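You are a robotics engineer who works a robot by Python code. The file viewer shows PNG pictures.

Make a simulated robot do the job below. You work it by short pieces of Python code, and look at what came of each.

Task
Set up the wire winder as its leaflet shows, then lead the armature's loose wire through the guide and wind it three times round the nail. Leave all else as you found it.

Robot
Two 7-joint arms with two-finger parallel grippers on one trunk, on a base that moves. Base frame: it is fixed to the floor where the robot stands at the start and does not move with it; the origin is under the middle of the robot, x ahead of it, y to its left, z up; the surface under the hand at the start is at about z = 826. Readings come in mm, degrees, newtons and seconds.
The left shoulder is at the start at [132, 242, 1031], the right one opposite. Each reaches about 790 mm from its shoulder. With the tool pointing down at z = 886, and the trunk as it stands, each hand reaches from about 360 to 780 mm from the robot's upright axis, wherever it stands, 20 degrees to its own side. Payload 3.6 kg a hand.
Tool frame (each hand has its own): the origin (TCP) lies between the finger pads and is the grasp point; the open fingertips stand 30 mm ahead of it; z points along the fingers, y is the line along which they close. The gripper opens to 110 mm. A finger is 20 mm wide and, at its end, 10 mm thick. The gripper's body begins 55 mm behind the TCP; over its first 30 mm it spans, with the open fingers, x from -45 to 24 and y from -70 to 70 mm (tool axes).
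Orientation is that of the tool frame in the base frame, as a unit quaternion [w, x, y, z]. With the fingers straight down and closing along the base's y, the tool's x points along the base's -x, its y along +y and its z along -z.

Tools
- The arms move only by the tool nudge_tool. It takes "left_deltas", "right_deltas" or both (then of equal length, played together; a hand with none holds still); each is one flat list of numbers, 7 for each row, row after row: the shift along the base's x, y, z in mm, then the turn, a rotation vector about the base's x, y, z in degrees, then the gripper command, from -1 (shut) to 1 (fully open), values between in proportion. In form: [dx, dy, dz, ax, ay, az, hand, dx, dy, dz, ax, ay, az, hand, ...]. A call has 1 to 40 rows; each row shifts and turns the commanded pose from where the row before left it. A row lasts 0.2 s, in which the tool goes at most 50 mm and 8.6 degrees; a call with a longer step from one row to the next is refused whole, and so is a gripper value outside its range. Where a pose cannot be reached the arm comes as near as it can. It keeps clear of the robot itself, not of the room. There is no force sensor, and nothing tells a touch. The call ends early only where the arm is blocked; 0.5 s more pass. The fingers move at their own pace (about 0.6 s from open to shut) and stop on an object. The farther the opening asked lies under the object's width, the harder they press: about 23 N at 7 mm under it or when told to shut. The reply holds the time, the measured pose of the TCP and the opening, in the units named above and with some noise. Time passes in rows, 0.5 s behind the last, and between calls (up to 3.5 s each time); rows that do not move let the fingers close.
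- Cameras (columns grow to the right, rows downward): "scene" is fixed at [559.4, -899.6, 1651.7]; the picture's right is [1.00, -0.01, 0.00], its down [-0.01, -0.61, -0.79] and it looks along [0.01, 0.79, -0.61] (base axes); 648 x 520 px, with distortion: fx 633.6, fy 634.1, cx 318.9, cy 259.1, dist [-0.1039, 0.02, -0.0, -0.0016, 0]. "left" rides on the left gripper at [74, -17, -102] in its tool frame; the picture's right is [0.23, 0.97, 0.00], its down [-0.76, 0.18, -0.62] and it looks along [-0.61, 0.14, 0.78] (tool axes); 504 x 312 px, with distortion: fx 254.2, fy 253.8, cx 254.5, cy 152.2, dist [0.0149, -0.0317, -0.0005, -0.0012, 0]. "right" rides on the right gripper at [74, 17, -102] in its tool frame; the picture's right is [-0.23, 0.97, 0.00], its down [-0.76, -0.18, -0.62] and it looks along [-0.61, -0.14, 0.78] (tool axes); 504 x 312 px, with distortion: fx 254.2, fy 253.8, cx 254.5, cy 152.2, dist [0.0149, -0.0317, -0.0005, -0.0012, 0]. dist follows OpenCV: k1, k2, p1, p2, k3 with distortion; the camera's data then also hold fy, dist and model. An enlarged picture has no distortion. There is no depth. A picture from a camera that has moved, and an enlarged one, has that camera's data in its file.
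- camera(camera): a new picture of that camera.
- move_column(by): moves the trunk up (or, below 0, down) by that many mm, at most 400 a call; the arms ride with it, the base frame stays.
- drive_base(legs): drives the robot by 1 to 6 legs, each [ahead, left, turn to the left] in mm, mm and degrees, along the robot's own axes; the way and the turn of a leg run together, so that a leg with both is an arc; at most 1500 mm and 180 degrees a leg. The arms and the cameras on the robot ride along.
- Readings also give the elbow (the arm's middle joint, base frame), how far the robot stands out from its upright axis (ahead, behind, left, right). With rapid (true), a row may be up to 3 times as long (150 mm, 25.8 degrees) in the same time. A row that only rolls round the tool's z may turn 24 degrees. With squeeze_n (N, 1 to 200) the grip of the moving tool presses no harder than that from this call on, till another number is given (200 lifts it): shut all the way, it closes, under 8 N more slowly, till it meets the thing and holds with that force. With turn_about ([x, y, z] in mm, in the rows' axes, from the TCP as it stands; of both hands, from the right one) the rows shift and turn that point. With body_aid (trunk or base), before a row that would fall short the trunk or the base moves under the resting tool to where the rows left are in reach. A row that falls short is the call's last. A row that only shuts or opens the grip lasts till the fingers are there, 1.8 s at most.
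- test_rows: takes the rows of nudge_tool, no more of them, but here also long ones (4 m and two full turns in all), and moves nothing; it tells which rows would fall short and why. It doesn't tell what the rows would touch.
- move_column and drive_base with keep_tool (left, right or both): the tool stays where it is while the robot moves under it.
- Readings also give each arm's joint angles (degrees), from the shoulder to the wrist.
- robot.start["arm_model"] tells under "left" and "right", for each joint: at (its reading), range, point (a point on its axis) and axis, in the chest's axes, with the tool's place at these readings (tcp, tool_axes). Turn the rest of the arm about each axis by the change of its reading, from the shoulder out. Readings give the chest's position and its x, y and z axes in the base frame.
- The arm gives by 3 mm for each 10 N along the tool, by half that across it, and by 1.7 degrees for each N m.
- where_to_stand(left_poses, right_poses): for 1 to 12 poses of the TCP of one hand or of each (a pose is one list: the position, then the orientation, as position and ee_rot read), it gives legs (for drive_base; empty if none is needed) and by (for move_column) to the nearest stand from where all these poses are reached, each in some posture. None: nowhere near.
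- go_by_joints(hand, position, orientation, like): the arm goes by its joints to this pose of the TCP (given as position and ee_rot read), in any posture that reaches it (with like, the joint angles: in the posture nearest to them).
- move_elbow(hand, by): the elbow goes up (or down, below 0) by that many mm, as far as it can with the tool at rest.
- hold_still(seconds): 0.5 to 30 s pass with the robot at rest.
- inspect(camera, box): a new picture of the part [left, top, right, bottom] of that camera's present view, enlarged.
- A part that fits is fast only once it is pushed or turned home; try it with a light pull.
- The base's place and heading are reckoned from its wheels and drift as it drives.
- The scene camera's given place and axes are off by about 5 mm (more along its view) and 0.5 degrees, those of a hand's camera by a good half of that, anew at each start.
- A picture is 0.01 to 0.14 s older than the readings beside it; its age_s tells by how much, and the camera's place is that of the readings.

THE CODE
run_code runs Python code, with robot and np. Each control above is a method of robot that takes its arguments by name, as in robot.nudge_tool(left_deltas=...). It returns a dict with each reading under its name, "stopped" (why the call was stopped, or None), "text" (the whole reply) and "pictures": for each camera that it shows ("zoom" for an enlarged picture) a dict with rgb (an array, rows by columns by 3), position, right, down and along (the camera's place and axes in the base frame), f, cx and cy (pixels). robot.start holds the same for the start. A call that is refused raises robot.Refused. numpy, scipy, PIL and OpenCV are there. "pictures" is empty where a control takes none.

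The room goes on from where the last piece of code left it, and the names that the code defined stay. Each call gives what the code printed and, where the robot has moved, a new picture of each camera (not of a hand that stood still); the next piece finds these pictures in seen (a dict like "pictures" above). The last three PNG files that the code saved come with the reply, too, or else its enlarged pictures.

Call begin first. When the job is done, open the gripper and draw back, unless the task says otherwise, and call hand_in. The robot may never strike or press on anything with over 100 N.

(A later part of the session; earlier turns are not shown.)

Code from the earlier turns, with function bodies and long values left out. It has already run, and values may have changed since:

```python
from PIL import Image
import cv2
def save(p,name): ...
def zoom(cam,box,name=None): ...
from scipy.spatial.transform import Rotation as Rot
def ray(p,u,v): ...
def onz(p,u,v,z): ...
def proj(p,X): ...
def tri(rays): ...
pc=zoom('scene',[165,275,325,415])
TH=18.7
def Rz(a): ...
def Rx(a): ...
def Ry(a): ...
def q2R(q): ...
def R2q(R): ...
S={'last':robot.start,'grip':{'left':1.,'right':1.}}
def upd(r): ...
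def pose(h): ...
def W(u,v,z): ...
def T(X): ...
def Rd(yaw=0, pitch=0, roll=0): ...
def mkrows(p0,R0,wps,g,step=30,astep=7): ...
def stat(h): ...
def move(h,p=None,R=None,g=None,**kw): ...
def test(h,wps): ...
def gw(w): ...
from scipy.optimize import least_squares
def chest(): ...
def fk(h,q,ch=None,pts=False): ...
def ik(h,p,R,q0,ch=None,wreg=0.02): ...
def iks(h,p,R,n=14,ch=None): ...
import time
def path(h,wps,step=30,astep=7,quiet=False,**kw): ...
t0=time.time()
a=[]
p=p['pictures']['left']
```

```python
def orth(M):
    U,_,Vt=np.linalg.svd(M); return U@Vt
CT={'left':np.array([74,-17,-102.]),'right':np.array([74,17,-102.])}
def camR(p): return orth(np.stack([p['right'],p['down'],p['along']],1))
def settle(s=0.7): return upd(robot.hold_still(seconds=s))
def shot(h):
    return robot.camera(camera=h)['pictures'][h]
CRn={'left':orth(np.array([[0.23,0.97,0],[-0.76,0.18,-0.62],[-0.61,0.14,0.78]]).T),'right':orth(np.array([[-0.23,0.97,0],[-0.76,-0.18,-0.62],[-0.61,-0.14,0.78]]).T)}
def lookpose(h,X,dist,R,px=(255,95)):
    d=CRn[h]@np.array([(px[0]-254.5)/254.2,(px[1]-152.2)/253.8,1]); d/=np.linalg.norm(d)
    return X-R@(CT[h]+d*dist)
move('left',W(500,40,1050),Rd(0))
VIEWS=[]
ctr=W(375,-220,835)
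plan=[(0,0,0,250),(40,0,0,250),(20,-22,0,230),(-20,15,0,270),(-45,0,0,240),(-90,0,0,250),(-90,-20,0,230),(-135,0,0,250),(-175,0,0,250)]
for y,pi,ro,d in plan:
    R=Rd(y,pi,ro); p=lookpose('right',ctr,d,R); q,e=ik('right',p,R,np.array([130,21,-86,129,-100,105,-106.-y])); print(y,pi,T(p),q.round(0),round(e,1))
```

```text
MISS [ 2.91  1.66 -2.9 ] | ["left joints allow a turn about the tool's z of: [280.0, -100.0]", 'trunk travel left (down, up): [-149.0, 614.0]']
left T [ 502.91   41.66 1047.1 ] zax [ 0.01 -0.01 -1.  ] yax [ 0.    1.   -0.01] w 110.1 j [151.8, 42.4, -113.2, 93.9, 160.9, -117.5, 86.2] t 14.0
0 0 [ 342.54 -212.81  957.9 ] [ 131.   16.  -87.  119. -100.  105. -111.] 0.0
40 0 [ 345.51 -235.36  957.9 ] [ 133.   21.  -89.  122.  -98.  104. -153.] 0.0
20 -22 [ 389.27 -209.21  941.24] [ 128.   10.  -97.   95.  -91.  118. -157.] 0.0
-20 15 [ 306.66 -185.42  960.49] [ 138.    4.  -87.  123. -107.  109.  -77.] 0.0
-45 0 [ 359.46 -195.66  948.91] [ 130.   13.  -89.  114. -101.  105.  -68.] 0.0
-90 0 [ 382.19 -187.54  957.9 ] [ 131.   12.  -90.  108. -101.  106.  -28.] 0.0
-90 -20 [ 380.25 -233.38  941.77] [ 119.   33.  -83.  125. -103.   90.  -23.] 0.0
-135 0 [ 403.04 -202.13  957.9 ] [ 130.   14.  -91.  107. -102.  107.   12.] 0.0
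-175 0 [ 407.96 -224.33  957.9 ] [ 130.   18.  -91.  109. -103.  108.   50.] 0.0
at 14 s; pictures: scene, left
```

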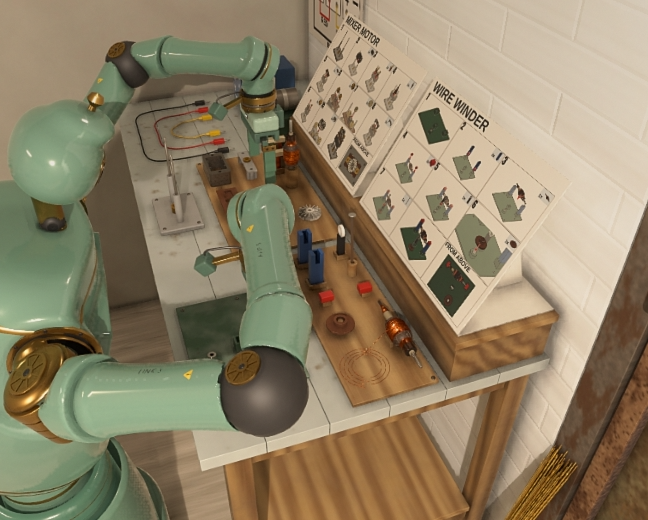

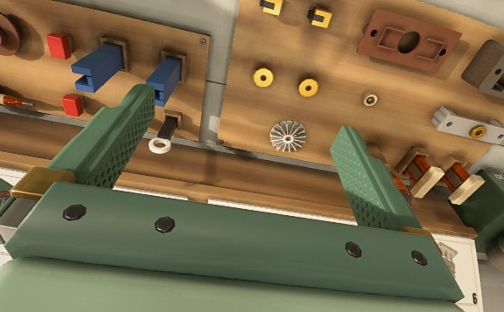

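```python
FE={k:onz(pc,u,v,834) for k,(u,v) in dict(A=(96,130),B=(297,85),C=(414,390),D=(184,451)).items()}
for k in FE: print(k,T(FE[k]))
def visible(h,uv):
    u,v=uv
    if not(14<u<490 and 14<v<298): return False
    if h=='right': return v<215-(u-50)*0.125-12
    return v<180+(u-50)*0.13-12
def grab(h,feats,half=22):
    p=shot(h); V={'h':h,'full':p,'pose':pose(h),'z':{}}
    for k,X in feats.items():
        uv=proj(p,X)[0]
        if (X-p['position'])@p['along']>0 and visible(h,uv):
            u,v=uv; V['z'][k]=zoom(h,[max(0,u-half*1.6),max(0,v-half),min(504,u+half*1.6),min(312,v+half)])
    return V
for y,pi,ro,d in plan:
    R=Rd(y,pi,ro); p=lookpose('right',ctr,d,R); move('right',p,R,quiet=True); settle(1.0); print(T(pose('right')[0]-p))
    VIEWS.append(grab('right',FE))
def sheet(ims,name,cols=3,scale=1):
    ims=[np.asarray(i).astype(np.uint8) for i in ims]; H=max(i.shape[0] for i in ims); Wd=max(i.shape[1] for i in ims)
    rows=(len(ims)+cols-1)//cols; o=np.zeros((rows*H,cols*Wd,3),np.uint8)
    for n,i in enumerate(ims): o[n//cols*H:n//cols*H+i.shape[0],n%cols*Wd:n%cols*Wd+i.shape[1]]=i
    if scale!=1: o=cv2.resize(o,None,fx=scale,fy=scale,interpolation=cv2.INTER_AREA if scale<1 else cv2.INTER_CUBIC)
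    Image.fromarray(o).save(name)
sheet([V['full']['rgb'] for V in VIEWS],'a.png')
sheet([z['rgb'] for V in VIEWS for z in V['z'].values()],'b.png',cols=6,scale=0.5)
print([list(V['z']) for V in VIEWS])
```

```text
A [ 293.94 -102.82  834.  ]
B [ 400.76 -103.21  834.  ]
C [ 401.15 -327.9   834.  ]
D [ 294.33 -327.86  834.  ]
[-0.35  0.81 -0.5 ]
[ 0.74 -0.82  0.9 ]
[0.24 0.41 0.86]
[0.05 0.84 0.41]
MISS [-1.29 -2.22 -1.21] | ["right joints allow a turn about the tool's z of: [270.0, -100.0]", 'trunk travel left (down, up): [-149.0, 614.0]']
[-0.75 -2.19 -0.81]
MISS [ 1.4   2.07 -1.  ] | ["right joints allow a turn about the tool's z of: [230.0, -140.0]", 'trunk travel left (down, up): [-149.0, 614.0]']
[ 0.66  0.84 -0.2 ]
[ 0.1   0.01 -0.17]
[-0.9   0.35  0.8 ]
[ 0.52  1.4  -1.  ]
[['B', 'C', 'D'], ['A', 'B', 'C'], ['B', 'C'], ['B', 'C', 'D'], ['C', 'D'], ['C'], [], ['A', 'C'], ['A', 'B', 'C', 'D']]
at 37 s; pictures: scene, right, a.png, b.png
```

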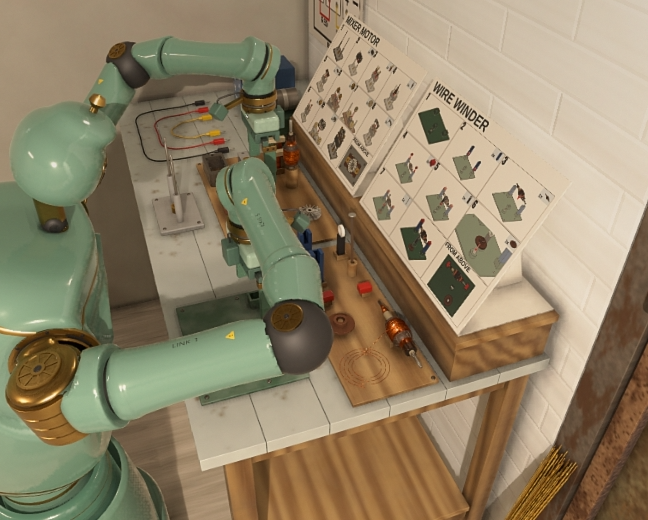

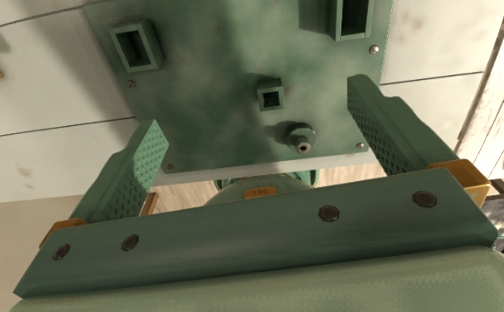

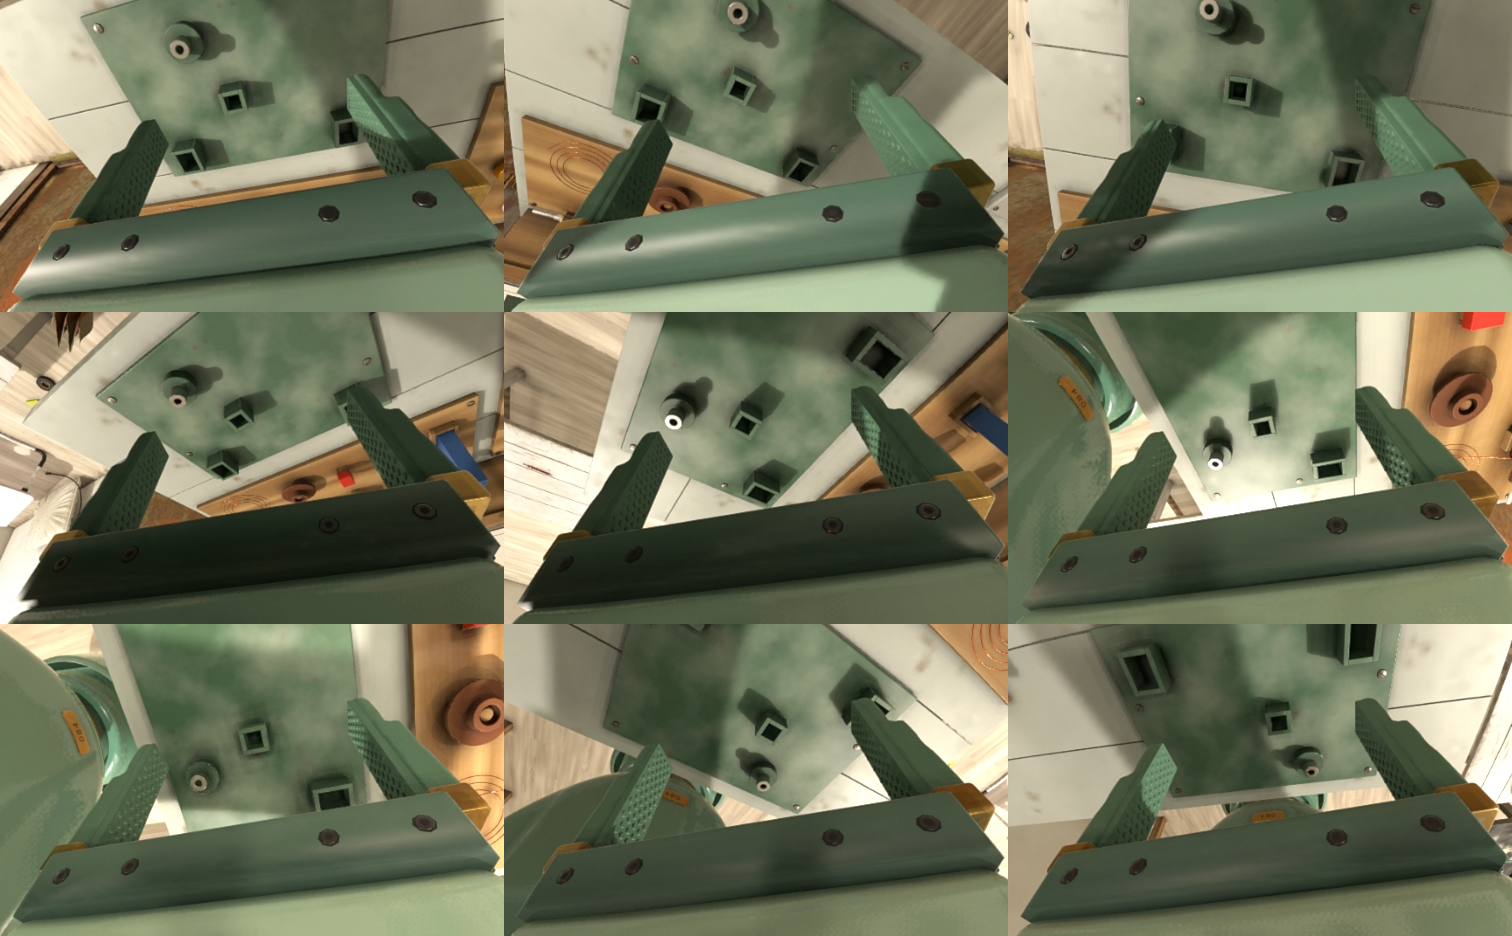

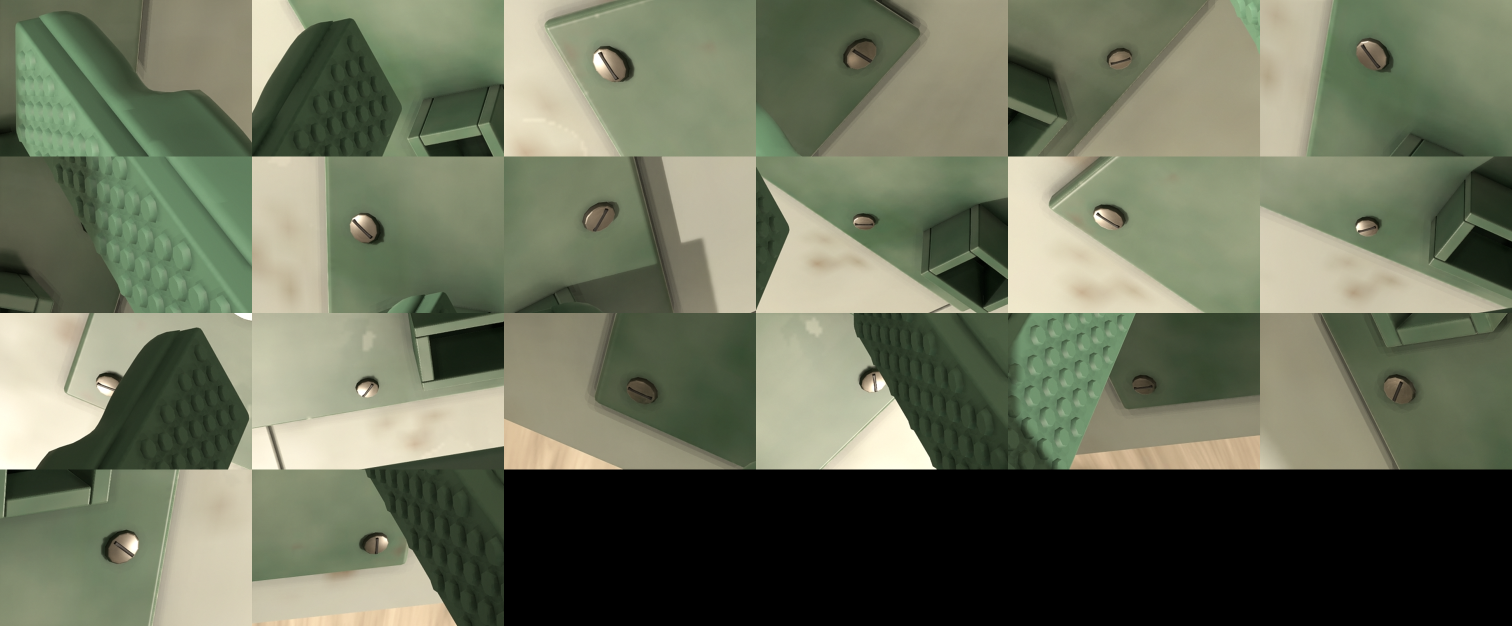

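```python
OBS=[]
def tile(x,y): return ((x*2+0.5)%504,(y*2+0.5)%313)
for vi,k,x,y in [(0,'D',611,64),(1,'A',861,54),(1,'B',1119,59),(1,'C',1373,55),(2,'C',365,229),(3,'B',599,217),(3,'C',863,222),(3,'D',1108,217),(4,'C',1366,228),(4,'D',108,384),(5,'C',367,388),(7,'A',641,392),(7,'C',873,381),(8,'A',1143,385),(8,'B',1399,390),(8,'C',122,547),(8,'D',376,544)]:
    OBS.append(('right',VIEWS[vi]['z'][k],k,tile(x,y)))
def darkc(p,u,v,r=4):
    g=np.asarray(p['rgb']).astype(float).mean(2)
    for it in range(4):
        yy,xx=np.mgrid[:g.shape[0],:g.shape[1]]; m=(xx-u)**2+(yy-v)**2<=r*r
        hi=np.percentile(g[m],75); lo=g[m].min(); w=np.clip((hi*0.75+lo*0.25-g),0,None)*m
        u,v=(w*xx).sum()/w.sum(),(w*yy).sum()/w.sum()
    return u,v
for vi,(x,y) in enumerate([(179,48),(737,13),(1209,9),(177,400),(673,422),(1215,464),(199,783),(763,787),(1311,771)]):
    uv=darkc(VIEWS[vi]['full'],x%504,y%312,4.5); print(np.round(uv,2),x%504,y%312)
    OBS.append(('right',VIEWS[vi]['full'],'S',uv))
CAL={'left':np.zeros(6),'right':np.zeros(6)}
def corr(h,p,c=None):
    c=CAL[h] if c is None else c
    Rc=camR(p); q=dict(p); q['position']=np.array(p['position'])+Rc@c[:3]
    R2=Rc@Rot.from_rotvec(np.radians(c[3:6])).as_matrix()
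    q['right'],q['down'],q['along']=R2.T; return q
def BA(obs,hands,P0,verbose=True):
    ks=sorted(P0)
    def f(x):
        cs={h:CAL[h] for h in CAL}; 
        for i,h in enumerate(hands): cs[h]=x[6*i:6*i+6]
        P=dict(zip(ks,x[6*len(hands):].reshape(-1,3))); res=[]
        for h,p,k,uv in obs:
            q=corr(h,p,cs[h]); X=P[k]
            res+=list((proj(q,X)[0]-uv)/p['f']*np.linalg.norm(X-q['position'])/0.2)
        for h in hands: res+=list(cs[h][:3]/3)+list(cs[h][3:]/0.4)
        return np.array(res)
    s=least_squares(f,np.r_[np.concatenate([CAL[h] for h in hands]),np.concatenate([P0[k] for k in ks])],loss='soft_l1',f_scale=2)
    sd=np.sqrt(np.diag(np.linalg.inv(s.jac.T@s.jac)))
    for i,h in enumerate(hands): CAL[h]=s.x[6*i:6*i+6]; print(h,CAL[h],'sd',sd[6*i:6*i+6])
    P=dict(zip(ks,s.x[6*len(hands):].reshape(-1,3)))
    for k in ks: print(k,T(P[k]))
    if verbose: print((s.fun[:2*len(obs)]*0.2).reshape(-1,2).T)
    return P
FE['S']=W(320,-261,860)
FE=BA(OBS,['right'],FE)
```

```text
[179.29  49.25] 179 48
[233.41  11.79] 233 13
[201.06   9.82] 201 9
[177.31  89.  ] 177 88
[168.95 109.88] 169 110
[206.87 151.75] 207 152
[198.15 158.87] 199 159
[258.87 162.  ] 259 163
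[302.81 147.81] 303 147
right [ 3.67 -2.26  5.12 -0.05 -0.25  0.38] sd [0.74 0.95 2.84 0.12 0.22 0.26]
A [ 292.5  -106.29  824.3 ]
B [ 398.91 -107.4   824.91]
C [ 398.27 -331.11  824.45]
D [ 291.   -330.22  824.83]
S [ 317.13 -263.47  848.55]
[[-0.69 -0.25  0.29 -1.04  1.15  0.08  0.57  0.32  0.97  0.38 -0.46 -0.53 -0.   -0.08  0.17 -0.16 -0.22 -0.45 -0.77  0.89  0.21  0.4  -0.72  0.49
  -0.18  0.06]
 [-0.38 -0.07 -0.06 -0.24 -0.39  0.13  0.15 -0.03  0.08  0.29  0.13  1.21  2.46 -0.73 -0.14 -0.76  0.02 -0.13  0.75 -0.15 -0.24 -0.08 -0.08  1.02
   2.39 -0.13]]
at 37 s; pictures: none, as the robot has not moved
```

```python
def probe():
    p=shot('right'); uv=darkc(p,*proj(corr('right',p),FE['S'])[0],4.5)
    print(S['last']['clock'],T(p['position']),p['along']*1000,np.round(uv,2),proj(corr('right',p),FE['S'])[0],S['last']['chest position'],S['last']['robot x, y, heading'])
probe()
for i in range(3): settle(0.5); probe()
R=Rd(-135); p=lookpose('right',ctr,250,R); move('right',p,R,quiet=True); probe()
for i in range(5): settle(0.5); probe()
R=Rd(-90); p=lookpose('right',ctr,250,R); move('right',p,R,quiet=True); probe()
for i in range(3): settle(0.5); probe()
```

```text
37.1 [ 482.56 -235.23 1060.1 ] [-611.5 -111.7 -783.3] [302.8  147.82] [302.87 147.68] [137.8, -160.9, 1033.7] [32.3, -196.7, 18.4]
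37.6 [ 482.56 -235.23 1060.1 ] [-611.5 -111.7 -783.3] [302.8  147.82] [302.86 147.67] [137.8, -160.9, 1033.7] [32.3, -196.7, 18.4]
38.1 [ 482.56 -235.23 1060.1 ] [-611.6 -111.7 -783.3] [302.81 147.83] [302.87 147.66] [137.8, -160.9, 1033.7] [32.3, -196.7, 18.4]
38.6 [ 482.56 -235.23 1060.1 ] [-611.5 -111.6 -783.3] [302.82 147.84] [302.88 147.68] [137.8, -160.9, 1033.7] [32.3, -196.7, 18.4]
40.1 [ 467.21 -161.1  1059.5 ] [-395.3 -485.7 -779.7] [257.55 162.03] [258.59 162.82] [136.9, -162.6, 1036.2] [32.3, -196.7, 18.4]
40.6 [ 467.18 -161.51 1059.6 ] [-396.9 -484.2 -779.8] [257.79 161.89] [258.86 162.62] [136.9, -162.7, 1036.2] [32.3, -196.7, 18.4]
41.1 [ 467.87 -162.27 1060.5 ] [-397.2 -485.7 -778.7] [257.79 161.89] [257.72 161.77] [136.9, -162.6, 1036.2] [32.3, -196.7, 18.4]
41.6 [ 467.87 -162.27 1060.5 ] [-397.2 -485.6 -778.8] [257.79 161.88] [257.73 161.79] [136.9, -162.6, 1036.2] [32.3, -196.7, 18.4]
42.1 [ 467.81 -162.15 1060.5 ] [-397.2 -485.7 -778.8] [257.82 161.87] [257.85 161.78] [136.9, -162.7, 1036.2] [32.3, -196.7, 18.4]
42.7 [ 467.81 -162.15 1060.5 ] [-397.1 -485.7 -778.8] [257.8  161.88] [257.83 161.8 ] [136.9, -162.7, 1036.2] [32.3, -196.7, 18.4]
44.4 [ 398.75 -113.22 1059.6 ] [  59.6 -616.9 -784.8] [207.08 151.57] [208.31 152.91] [136.9, -162.6, 1036.2] [32.3, -196.7, 18.4]
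44.9 [ 399.09 -114.71 1059.7 ] [  57.2 -618.6 -783.7] [207.44 151.5 ] [208.19 151.44] [136.9, -162.6, 1036.2] [32.3, -196.7, 18.4]
45.4 [ 399.19 -114.74 1059.7 ] [  56.7 -618.6 -783.7] [207.45 151.51] [208.23 151.45] [136.9, -162.6, 1036.2] [32.3, -196.7, 18.4]
45.9 [ 399.19 -114.74 1059.7 ] [  56.7 -618.6 -783.7] [207.45 151.51] [208.21 151.46] [136.9, -162.6, 1036.2] [32.3, -196.7, 18.4]
at 46 s; pictures: scene, right
```

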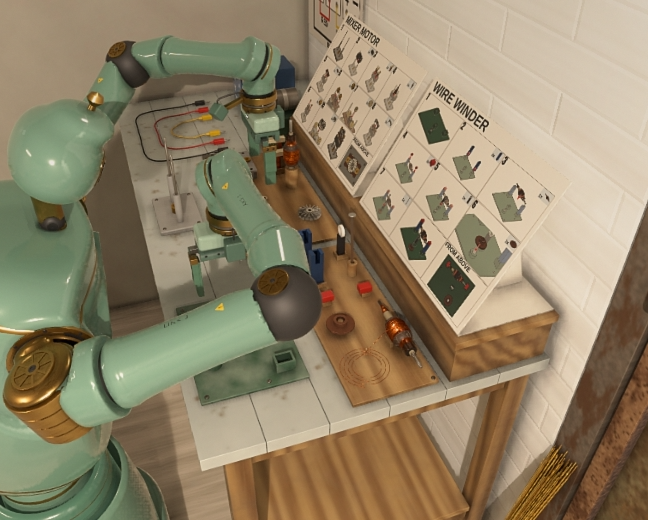

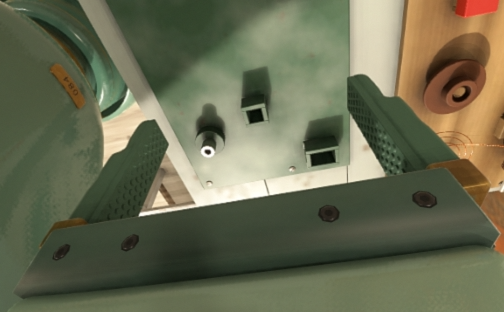

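```python
def grip(h,g,n=4,**kw):
    r=upd(robot.nudge_tool(**{h+'_deltas':[0,0,0,0,0,0,float(g)]*n},**kw)); S['grip'][h]=g; return r[h+'_grip_width']
def toolcam(h,p,cal=True):
    # picture dict re-expressed in the tool frame
    q=dict(p); q['position']=CT[h].copy(); q['right'],q['down'],q['along']=CRn[h].T
    return corr(h,q) if cal else q
move('right',W(380,-330,1000),Rd(0))
FP={}
for h in ['right','left']:
    for w in [100,50,0]:
        ww=grip(h,gw(w)); 
        for s in ([-1,1] if w>0 else [0]):
            u,v=proj(toolcam(h,shot(h),False),np.array([0,s*ww/2,20]))[0]
            FP[h,w,s]=(ww,zoom(h,[u-64,v-40,u+64,v+40]))
    grip(h,1)
def draw(p,pts=[],lines=[],col=(255,0,0),img=None,sc=1):
    im=np.ascontiguousarray(np.asarray(p['rgb']).astype(np.uint8)).copy() if img is None else img
    if img is None and sc!=1: im=cv2.resize(im,None,fx=sc,fy=sc,interpolation=cv2.INTER_CUBIC)
    f=lambda a:tuple(int(round(((x+0.5)*sc-0.5)*16)) for x in a)
    for X in pts: cv2.circle(im,f(proj(p,X)[0]),32,col,-1,cv2.LINE_AA,4)
    for L in lines:
        uv=proj(p,np.array(L))
        for a,b in zip(uv[:-1],uv[1:]): cv2.line(im,f(a),f(b),col,1,cv2.LINE_AA,4)
    return im
for h,nm in [('right','a.png'),('left','b.png')]:
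    ims=[]
    for (hh,w,s),(ww,p) in FP.items():
        if hh==h:
            y=s*ww/2; ims.append(draw(toolcam(h,p,False),lines=[[(10,y,0),(10,y,30),(-10,y,30),(-10,y,0)]]))
    sheet(ims,nm)
print({k:v[0] for k,v in FP.items()})
```

```text
right T [ 379.63 -330.35 1001.1 ] zax [-0.  0. -1.] yax [-0.01  1.    0.  ] w 109.8 j [138.2, 38.7, -90.7, 121.7, -97.7, 113.4, -134.4] t 48.9
{('right', 100, -1): 99.9, ('right', 100, 1): 99.9, ('right', 50, -1): 49.4, ('right', 50, 1): 49.4, ('right', 0, 0): 0.2, ('left', 100, -1): 100.2, ('left', 100, 1): 100.2, ('left', 50, -1): 50.2, ('left', 50, 1): 50.2, ('left', 0, 0): 0.0}
at 60 s; pictures: scene, right, a.png, b.png
```

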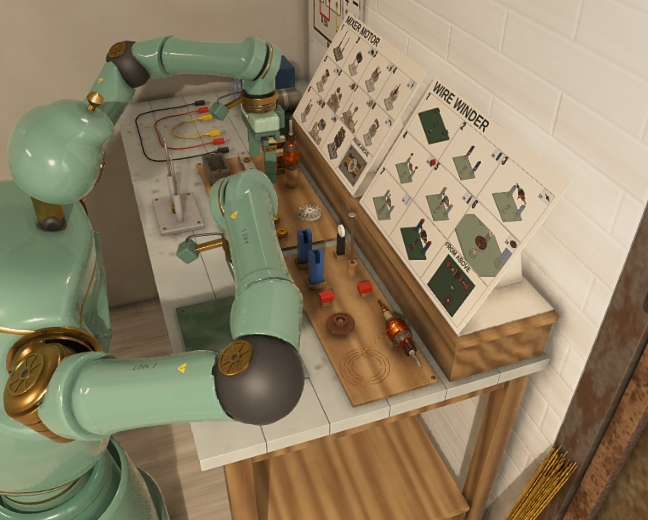

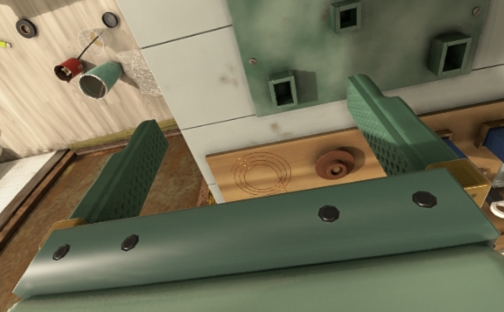

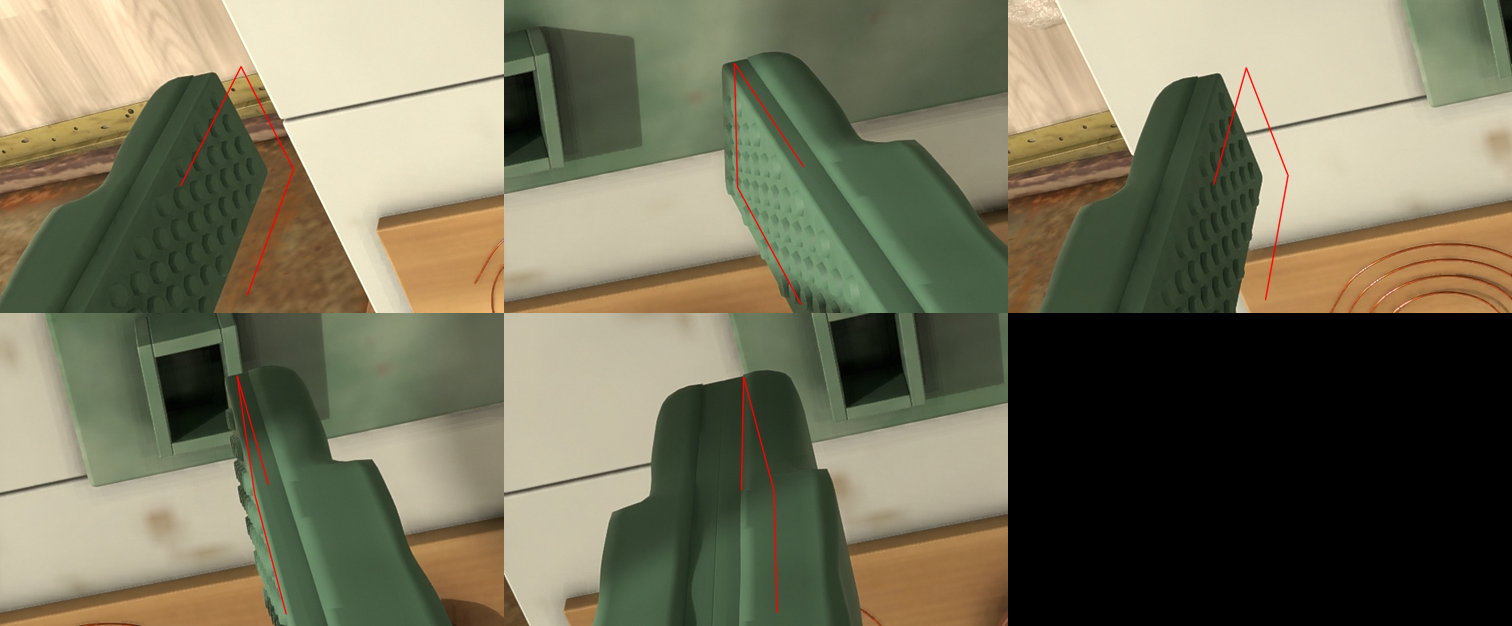

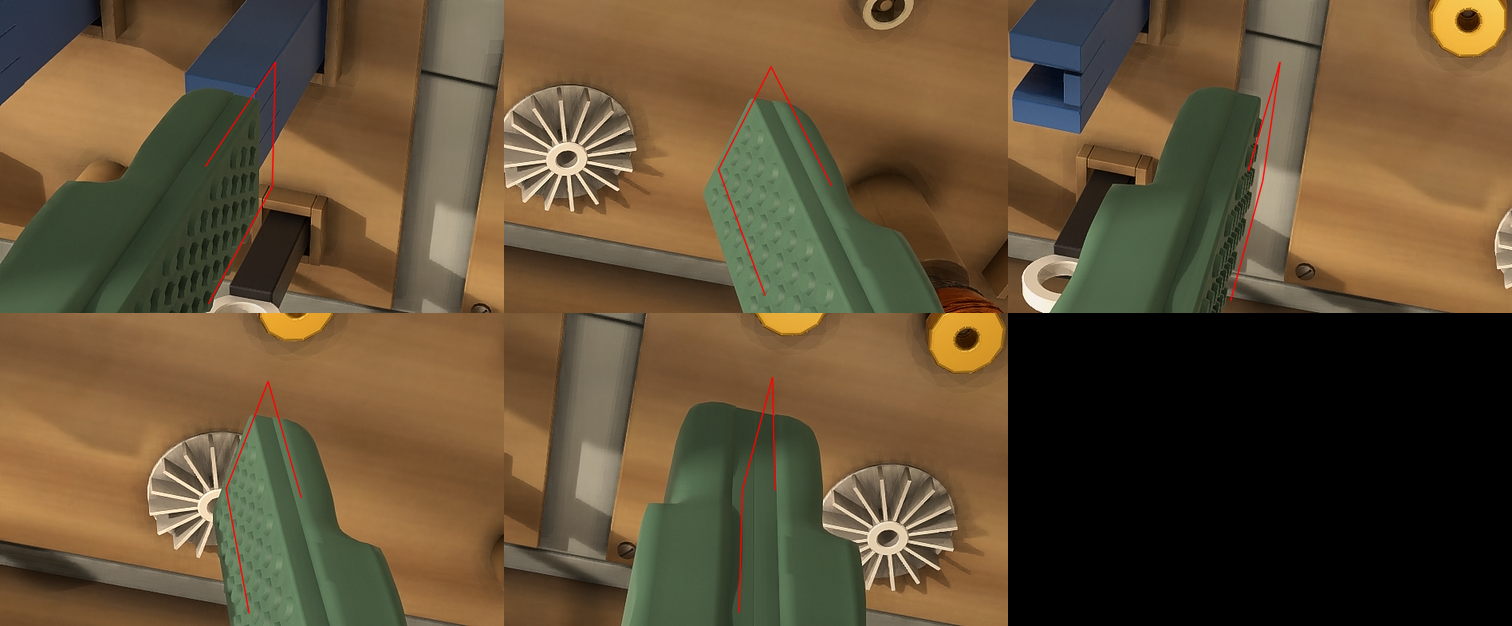

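```python
move('right',W(400,-470,1020),Rd(0),quiet=True)
def grab(h,feats,half=22):
    p=shot(h); V={'h':h,'full':p,'pose':pose(h),'z':{}}
    for k,X in feats.items():
        uv=proj(corr(h,p),X)[0]
        if (X-p['position'])@p['along']>0 and visible(h,uv):
            u,v=uv; V['z'][k]=zoom(h,[max(0,u-half*1.6),max(0,v-half),min(504,u+half*1.6),min(312,v+half)])
    return V
planL=[(0,0,0,270),(-30,0,0,250),(-15,-22,0,260),(20,15,0,270),(45,0,0,260),(90,0,0,270),(90,-20,0,260),(135,0,0,270),(178,0,0,270)]
move('left',W(400,-120,1030),Rd(0),quiet=True)
for y,pi,ro,d in planL:
    R=Rd(y,pi,ro); p=lookpose('left',ctr,d,R); move('left',p,R,quiet=True); settle(1.0); stat('left')
    VIEWS.append(grab('left',FE))
sheet([V['full']['rgb'] for V in VIEWS[9:]],'a.png')
sheet([z['rgb'] for V in VIEWS[9:] for z in V['z'].values()],'b.png',cols=6,scale=0.5)
print([list(V['z']) for V in VIEWS[9:]])
```

```text
MISS [-0.53  1.25  1.8 ] | ["left joints allow a turn about the tool's z of: [350.0, -70.0]", 'trunk travel left (down, up): [-149.0, 614.0]']
left T [ 333.48 -228.69  977.3 ] zax [ 0.   -0.01 -1.  ] yax [-0.    1.   -0.01] w 110.1 j [149.2, 7.3, -99.7, 111.8, 153.0, -87.1, 121.1] t 65.9
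left T [ 343.37 -211.34  957.6 ] zax [-0.  0. -1.] yax [0.5  0.86 0.  ] w 110.1 j [140.1, 11.0, -94.6, 114.7, 147.7, -95.0, 98.4] t 68.4
MISS [-10.08   6.01  -2.97] | ['left hand out of reach, approached as far as the arm can: row 4 (row 4: joint 5 at its end (1 is at the shoulder); short by 11.0 mm and 6.0 degrees)', "left joints allow a turn about the tool's z of: [290.0, -60.0]", 'trunk travel left (down, up): [-149.0, 614.0]']
left T [ 378.08 -226.68  967.7 ] zax [-0.26  0.07 -0.96] yax [ 0.32  0.95 -0.02] w 110.1 j [126.9, 6.1, -88.2, 94.0, 164.3, -119.0, 111.7] t 70.7
left T [ 307.81 -255.26  959.9 ] zax [ 0.24  0.09 -0.97] yax [-0.34  0.94  0.  ] w 110.1 j [148.8, -3.8, -94.2, 114.6, 142.9, -94.7, 162.0] t 73.8
left T [ 356.94 -251.73  966.2 ] zax [-0.  0. -1.] yax [-0.71  0.71  0.  ] w 110.1 j [144.5, 3.2, -98.8, 104.5, 151.4, -91.4, 166.8] t 76.2
MISS [-9.79  3.52 -5.6 ] | ['left hand out of reach, approached as far as the arm can: row 5 (row 5: joint 5, 7 at its end (1 is at the shoulder); short by 3.0 mm and 4.0 degrees)', "left joints allow a turn about the tool's z of: [360.0, 0.0]", 'trunk travel left (down, up): [-149.0, 614.0]']
left T [ 375.06 -257.12  970.6 ] zax [ 0.   -0.01 -1.  ] yax [-0.96  0.28 -0.  ] w 110.1 j [159.9, -2.3, -115.3, 100.7, 163.5, -75.2, 172.7] t 78.6
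left T [ 383.92 -209.13  972.7 ] zax [ 0.   -0.33 -0.94] yax [-1. -0.  0.] w 110.1 j [162.3, 15.5, -122.0, 117.1, 156.6, -50.5, 173.4] t 81.0
MISS [-22.46  28.32  -5.3 ] | ['left hand out of reach, approached as far as the arm can: row 2 (row 2: joint 5, 7 at its end (1 is at the shoulder); short by 7.0 mm and 7.0 degrees)', "left joints allow a turn about the tool's z of: [360.0, 0.0]", 'trunk travel left (down, up): [-149.0, 614.0]']
left T [ 388.07 -213.7   970.9 ] zax [ 0.02 -0.29 -0.96] yax [-0.99 -0.11  0.01] w 110.1 j [166.6, 10.3, -126.5, 115.5, 162.8, -48.5, 173.6] t 82.8
MISS [-27.17  -1.84  -3.9 ] | ['left hand out of reach, approached as far as the arm can: row 1 (row 1: joint 1, 5, 7 at its end (1 is at the shoulder); short by 2.0 mm and 7.0 degrees)', "left joints allow a turn about the tool's z of: [360.0, 0.0]", 'trunk travel left (down, up): [-149.0, 614.0]']
left T [ 388.77 -213.2   972.  ] zax [ 0.02 -0.29 -0.96] yax [-0.99 -0.12  0.01] w 110.1 j [166.9, 10.2, -126.8, 115.5, 163.0, -48.3, 173.6] t 84.1
[['A', 'B', 'C', 'S'], ['B', 'C', 'D', 'S'], ['B', 'C', 'S'], ['A', 'B', 'C', 'S'], ['A', 'B', 'S'], ['A', 'B', 'S'], ['A', 'B', 'S'], ['B', 'S'], ['B', 'S']]
at 84 s; pictures: scene, right, left, a.png, b.png
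```

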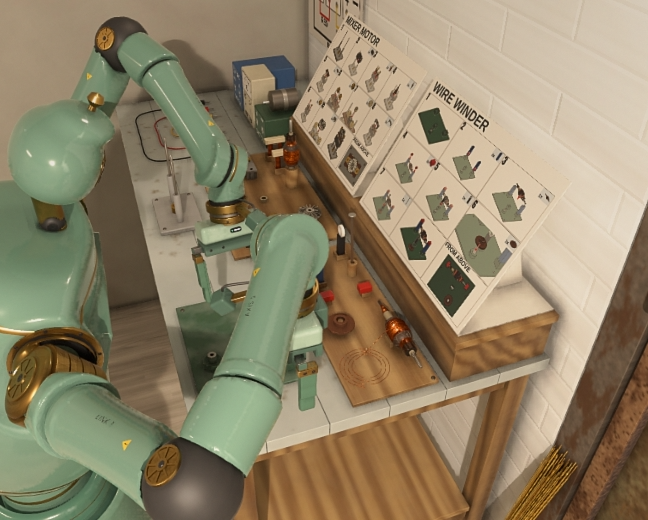

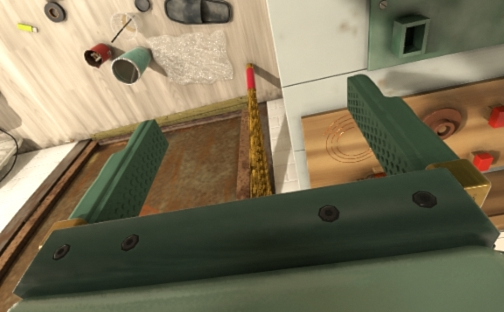

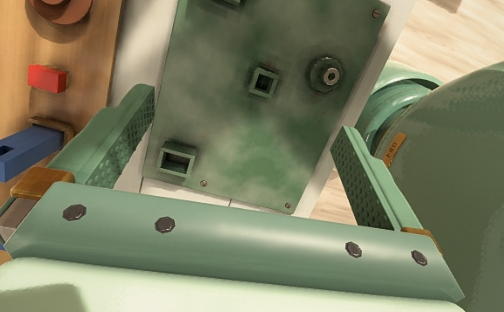

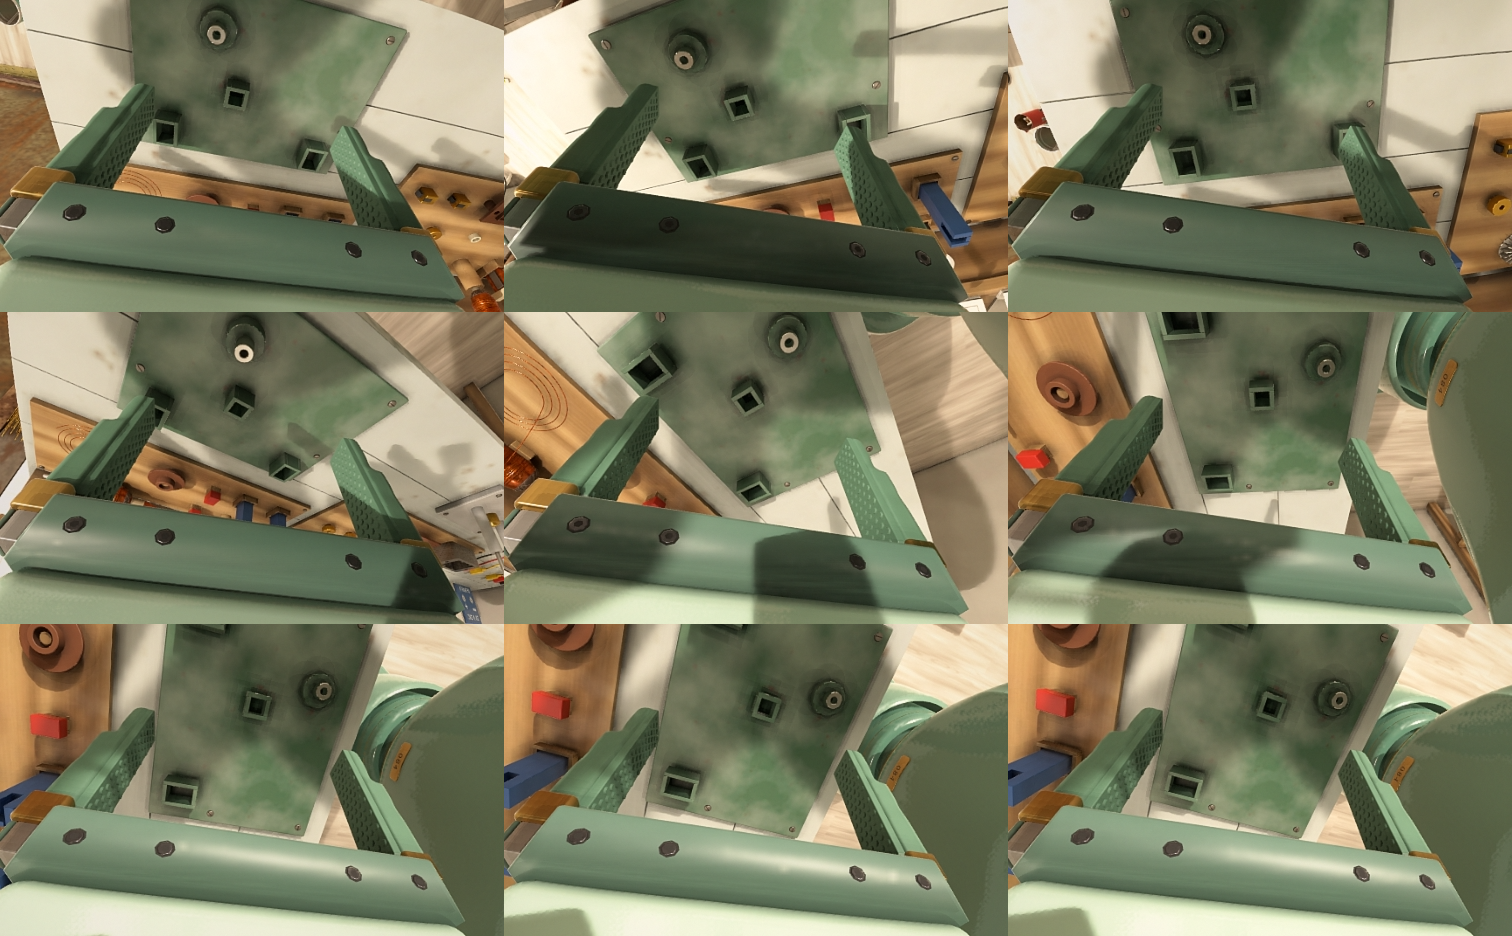

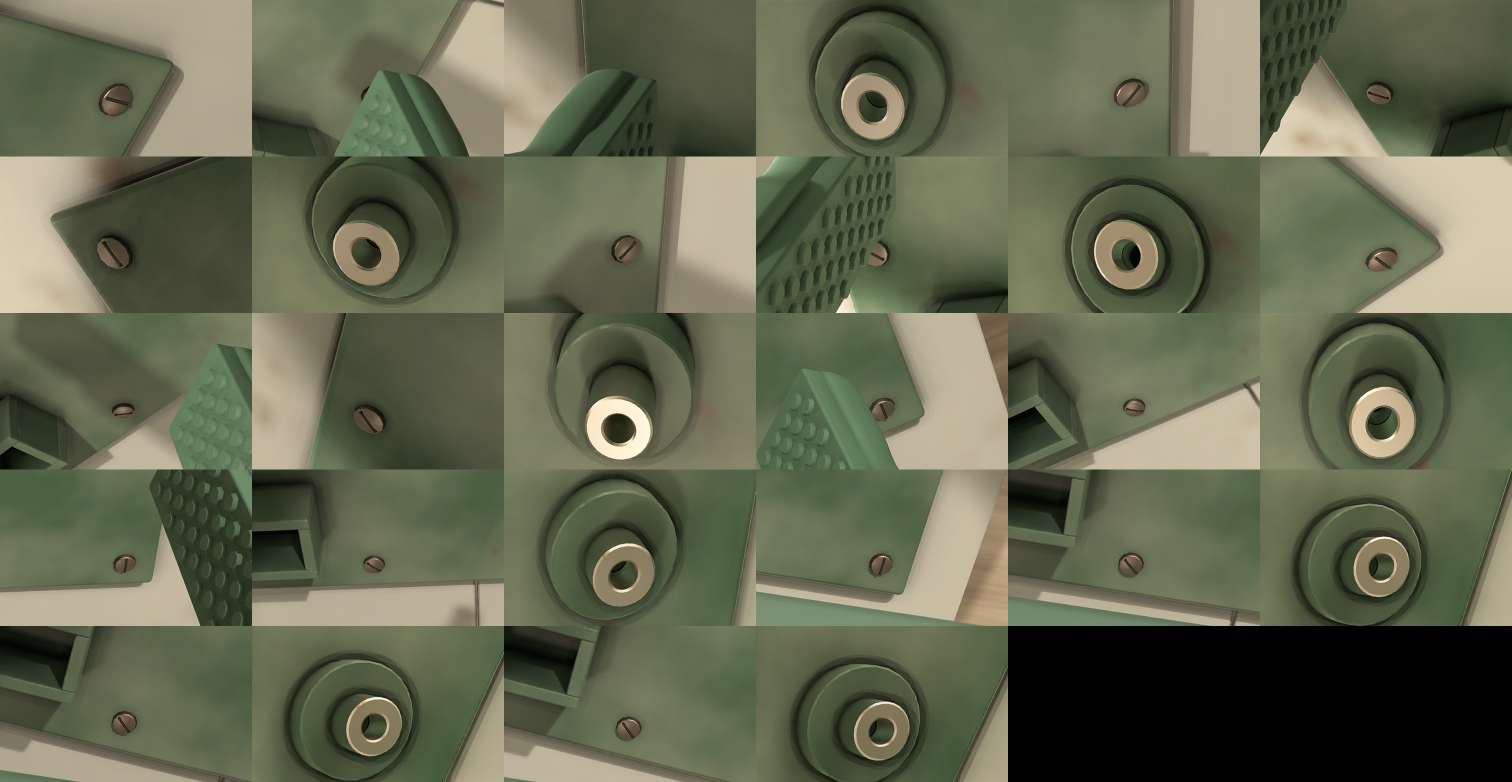

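```python
move('left',W(420,-130,1000),Rd(0))
for h in ['right','left']:
    Vs=[V for V in VIEWS if V['h']==h]
    ct=np.array([V['pose'][1].T@(V['full']['position']-V['pose'][0]) for V in Vs]); print(h,ct.mean(0),ct.std(0))
    CT[h]=ct.mean(0); CRn[h]=orth(np.mean([V['pose'][1].T@camR(V['full']) for V in Vs],0)); print(CRn[h].T.round(4).tolist())
OB2=[]
for (h,p,k,uv) in OBS:
    vi=[i for i,V in enumerate(VIEWS) if p is V['full'] or any(p is z for z in V['z'].values())][0]; OB2.append((vi,p,k,uv))
for vi,k,x,y in [(9,'A',117,101),(9,'S',872.5,106),(10,'B',1131,94),(10,'C',1379,94),(10,'D',113,253),(10,'S',365.5,253.5),(11,'B',626,249),(11,'S',1126,254.5),(12,'A',1382,261),(12,'B',122.5,412),(12,'C',368.5,420),(12,'S',618.5,428.5),(13,'A',883,410),(13,'B',1135,408),(13,'S',1382,423),(14,'A',125,565),(14,'B',373.5,565),(14,'S',623.5,575),(15,'A',881.5,566),(15,'B',1131,566),(15,'S',1381,567),(16,'B',124.5,723.5),(16,'S',374,726.5),(17,'B',628.5,729),(17,'S',882,731)]:
    OB2.append((vi,VIEWS[vi]['z'][k],k,tile(x,y)))
FO=[('right',100,-1,-1,'f',(216,73)),('right',100,-1,-1,'b',(267,174)),('right',100,1,1,'f',(219,66)),('right',100,1,1,'b',(222,190)),('right',50,-1,-1,'f',(213,74)),('right',50,-1,-1,'b',(255,180)),('right',50,1,1,'f',(226,63)),('right',0,0,0,'f',(219,67)),
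('right',100,1,1,'s',(411,141)),('right',50,-1,-1,'s',(73,208)),('right',50,1,1,'s',(372,147)),('right',0,0,-1,'s',(108,200)),('right',0,0,1,'s',(323,156)),
('left',100,-1,-1,'f',(259,95)),('left',100,1,1,'f',(248,98)),('left',100,1,1,'b',(200,190)),('left',50,-1,-1,'f',(252,97)),('left',50,1,1,'f',(250,102)),('left',0,0,0,'f',(252,98)),
('left',100,-1,-1,'s',(63,182)),('left',50,-1,-1,'s',(104,185)),('left',50,1,1,'s',(382,235)),('left',0,0,-1,'s',(142,191)),('left',0,0,1,'s',(356,231))]
def pert(p,d):
    q=dict(p); Rr=Rot.from_rotvec(np.radians(d[3:])).as_matrix(); q['position']=p['position']+d[:3]
    for k in('right','down','along'): q[k]=Rr@p[k]
    return q
ks=sorted(FE); nv=len(VIEWS)
def f(x):
    cs={'right':x[:6],'left':x[6:12]}; a,tz,sx,sy,sz=x[12:17]; P=dict(zip(ks,x[17:32].reshape(-1,3))); dv=x[32:].reshape(nv,6); res=[]
    for vi,p,k,uv in OB2:
        h=VIEWS[vi]['h']; q=pert(corr(h,p,cs[h]),dv[vi]); X=P[k]
        res+=list((proj(q,X)[0]-uv)/p['f']*np.linalg.norm(X-q['position'])/0.2)
    for h,w,s0,s,ty,uv in FO:
        ww,p=FP[h,w,s0]; q=corr(h,toolcam(h,p,False),cs[h])
        X={'f':(a,s*w/2,tz),'b':(-a,s*w/2,tz),'s':(sx,s*(w/2+sy),sz)}[ty]
        res+=list((proj(q,np.array(X))[0]-uv)/p['f']*150/0.35)
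    for h in cs: res+=list(cs[h][:3]/3)+list(cs[h][3:]/0.4)
    res+=[(tz-30)/0.7,(a-9.5)/1]+list((dv/np.array([.7,.7,.7,.15,.15,.15])).ravel())
    return np.array(res)
x0=np.r_[np.zeros(12),9.5,30,10,14,10,np.concatenate([FE[k] for k in ks]),np.zeros(6*nv)]
s=least_squares(f,x0,loss='soft_l1',f_scale=2); sd=np.sqrt(np.diag(np.linalg.inv(s.jac.T@s.jac)))
print(s.x[:17],'\n',sd[:17]); CAL['right']=s.x[:6]; CAL['left']=s.x[6:12]; FE=dict(zip(ks,s.x[17:32].reshape(-1,3)))
for k in ks: print(k,T(FE[k]))
print(s.x[32:].reshape(-1,6)); print(s.fun[:2*len(OB2)]*.2); print(s.fun[2*len(OB2):2*len(OB2)+2*len(FO)]*.35)
DV=s.x[32:].reshape(-1,6)
```

```text
left T [ 419.48 -129.32  999.5 ] zax [-0.01 -0.   -1.  ] yax [ 0.  1. -0.] w 110.1 j [143.0, 25.3, -100.3, 108.4, 154.0, -103.3, 111.4] t 87.5
right [  73.7    17.55 -102.07] [0.67 0.93 0.84]
[[-0.2269, 0.9739, 0.0002], [-0.7617, -0.1773, -0.6232], [-0.6069, -0.1416, 0.7821]]
left [  73.81  -16.25 -102.1 ] [0.87 0.94 0.82]
[[0.2272, 0.9739, 0.0002], [-0.7612, 0.1777, -0.6237], [-0.6074, 0.1416, 0.7816]]
[ 1.98 -1.31  3.51 -0.1   0.08  0.2   1.36 -5.31 -0.12 -0.16  0.15 -0.04  9.65 29.89 10.13 13.42  0.56] 
 [0.29 0.49 0.59 0.11 0.11 0.09 0.31 0.51 0.62 0.12 0.11 0.1  0.14 0.59 0.36 0.17 0.79]
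A [ 291.5  -107.09  827.29]
B [ 398.09 -107.29  827.33]
C [ 398.4  -330.23  827.08]
D [ 291.8  -330.23  826.91]
S [ 317.31 -263.35  851.  ]
[[-0.09  0.33  0.16  0.01  0.02 -0.01]
 [-0.05  0.31  0.48 -0.05  0.05  0.09]
 [-0.86  0.47 -0.17  0.08  0.13 -0.08]
 [ 0.59  0.24 -0.39  0.09 -0.11  0.02]
 [ 0.15  0.56  0.11  0.02 -0.    0.17]
 [-0.23 -0.01 -0.02 -0.    0.04 -0.05]
 [ 0.33 -0.17 -0.02 -0.03 -0.06  0.03]
 [-0.39 -0.66  0.89 -0.19  0.19 -0.1 ]
 [-0.31 -0.3  -0.58  0.06  0.05  0.06]
 [-0.52 -0.18  0.42 -0.01  0.11  0.12]
 [ 0.9   0.33 -0.38  0.03 -0.15  0.05]
 [ 0.26  0.11  0.32  0.05 -0.05  0.05]
 [-0.38  0.22 -1.17 -0.06  0.08  0.03]
 [ 0.15 -0.74  0.3  -0.04 -0.05 -0.09]
 [-0.23 -0.18  0.03  0.04 -0.02  0.07]
 [-0.02 -0.15  0.27 -0.02  0.03 -0.05]
 [ 0.23 -0.11  0.32  0.   -0.03 -0.03]
 [ 0.54 -0.13 -0.79 -0.08 -0.15 -0.  ]]
[-0.05 -0.02 -0.03 -0.07  0.24 -0.05 -0.18 -0.27 -0.01 -0.02 -0.07  0.08  0.16  0.05 -0.05 -0.01  0.1  -0.04 -0.05  0.11 -0.02  0.01 -0.05 -0.06
 -0.1   0.03  0.09  0.09  0.02 -0.12 -0.05 -0.05 -0.17 -0.1   0.08  0.02  0.03  1.04  0.06 -0.01  0.01 -0.12  0.01 -0.09 -0.   -0.01  0.02  0.01
  0.18  0.13  0.13  0.21  0.06 -0.04 -0.06  0.03 -0.05 -0.   -0.01  0.02  0.03  0.03  0.04 -0.03  0.04  0.   -0.03  0.03 -0.08  0.09  0.04 -0.08
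  0.02  0.1   0.06 -0.18  0.05 -0.05 -0.12  0.08  0.03 -0.05 -0.12 -0.04  0.1   0.12  0.04 -0.07 -0.01  0.04 -0.01 -0.02  0.03 -0.02 -0.05  0.02
  0.04 -0.02  0.03 -0.06 -0.06  0.01]
[-0.28 -0.18  0.14 -0.16 -0.02 -0.12  0.11 -0.36 -0.   -0.19  0.16 -0.2  -0.42  0.35  0.11  0.17  0.17  0.03 -0.03 -0.07 -0.31  0.17 -0.44  0.07
  0.17  0.08 -0.32  0.46  0.13 -0.05 -0.1   0.67  0.34 -0.01 -0.04 -0.24 -0.23 -0.05 -0.   -0.28  0.24 -0.05 -0.31  0.16  0.06 -0.1   0.06  0.07]
at 88 s; pictures: scene, left
```

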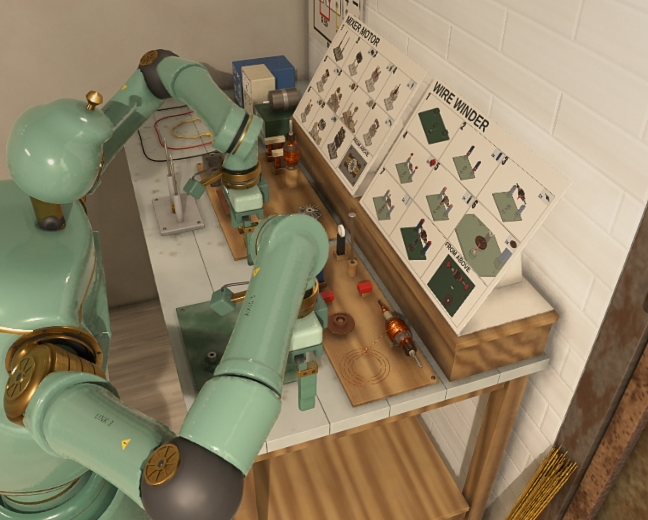

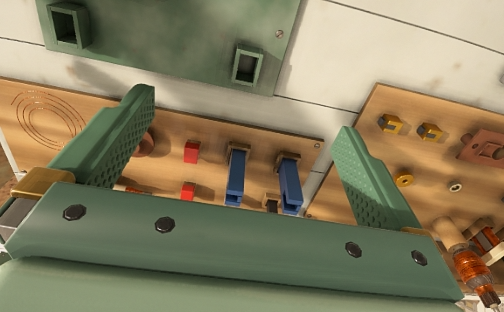

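```python
for V,d in zip(VIEWS,DV): V['c']=pert(corr(V['h'],V['full']),d)
def rect(p,c,e1,e2,half,res):
    # plane image around c (table coords), e1 -> right, e2 -> down
    hx,hy=(half,half) if np.isscalar(half) else half
    a=np.arange(-hx,hx+1e-6,res); b=np.arange(-hy,hy+1e-6,res); A,B=np.meshgrid(a,b)
    X=np.array(c,float)+A[...,None]*np.array(e1,float)+B[...,None]*np.array(e2,float)
    X=X.reshape(-1,3)@Rz(TH).T
    uv=projf(p,X).reshape(A.shape+(2,)).astype(np.float32)
    return cv2.remap(np.asarray(p['rgb']).astype(np.uint8),uv[...,0],uv[...,1],cv2.INTER_CUBIC)
def projf(p,X):
    X=X-np.array(p['position']); z=X@np.array(p['along']); x=X@np.array(p['right'])/z; y=X@np.array(p['down'])/z
    if p.get('dist') is not None:
        k1,k2,p1,p2,k3=p['dist']; r2=x*x+y*y; k=1+k1*r2+k2*r2*r2+k3*r2**3
        x,y=x*k+2*p1*x*y+p2*(r2+2*x*x),y*k+p1*(r2+2*y*y)+2*p2*x*y
    return np.stack([p['cx']+p['f']*x,p['cy']+p.get('fy',p['f'])*y],1)
def grid(im,half,res,c1,c2,s1,s2,stp=5):
    # ticks labelled with table coords: right = c1+s1*a, down = c2+s2*b
    im=im.copy(); hx,hy=(half,half) if np.isscalar(half) else half
    for val in np.arange(np.ceil((c1-hx)/stp)*stp,c1+hx,stp):
        x=int(round(((val-c1)*s1+hx)/res)); cv2.line(im,(x,0),(x,7),(255,255,0),1)
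        if round(val/stp)%2==0: cv2.putText(im,'%g'%val,(x-14,19),0,0.38,(255,255,0),1)
    for val in np.arange(np.ceil((c2-hy)/stp)*stp,c2+hy,stp):
        y=int(round(((val-c2)*s2+hy)/res)); cv2.line(im,(0,y),(7,y),(255,255,0),1)
        if round(val/stp)%2==0: cv2.putText(im,'%g'%val,(9,y+4),0,0.38,(255,255,0),1)
    return im
def top(p,c,half=25,res=0.1): return grid(rect(p,c,(0,-1,0),(-1,0,0),half,res),half,res,c[1],c[0],-1,-1)
ims=[]
for c in [(433,-132),(433,-305),(373,-237)]:
    for z in [844,847,850,853]:
        st=[]
        for V in VIEWS:
            uv=proj(V['c'],W(*c,z))[0]
            if visible(V['h'],uv) and (170<uv[0]<335 or uv[1]<65):
                i=rect(V['c'],(*c,z),(0,-1,0),(-1,0,0),25,0.125).astype(float); st.append(i/i.mean()*110)
        ims.append(grid(np.clip(np.mean(st,0),0,255).astype(np.uint8),25,0.125,c[1],c[0],-1,-1))
    print(len(st))
sheet(ims,'a.png',cols=4)
```

```text
9
7
18
at 88 s; pictures: a.png
```

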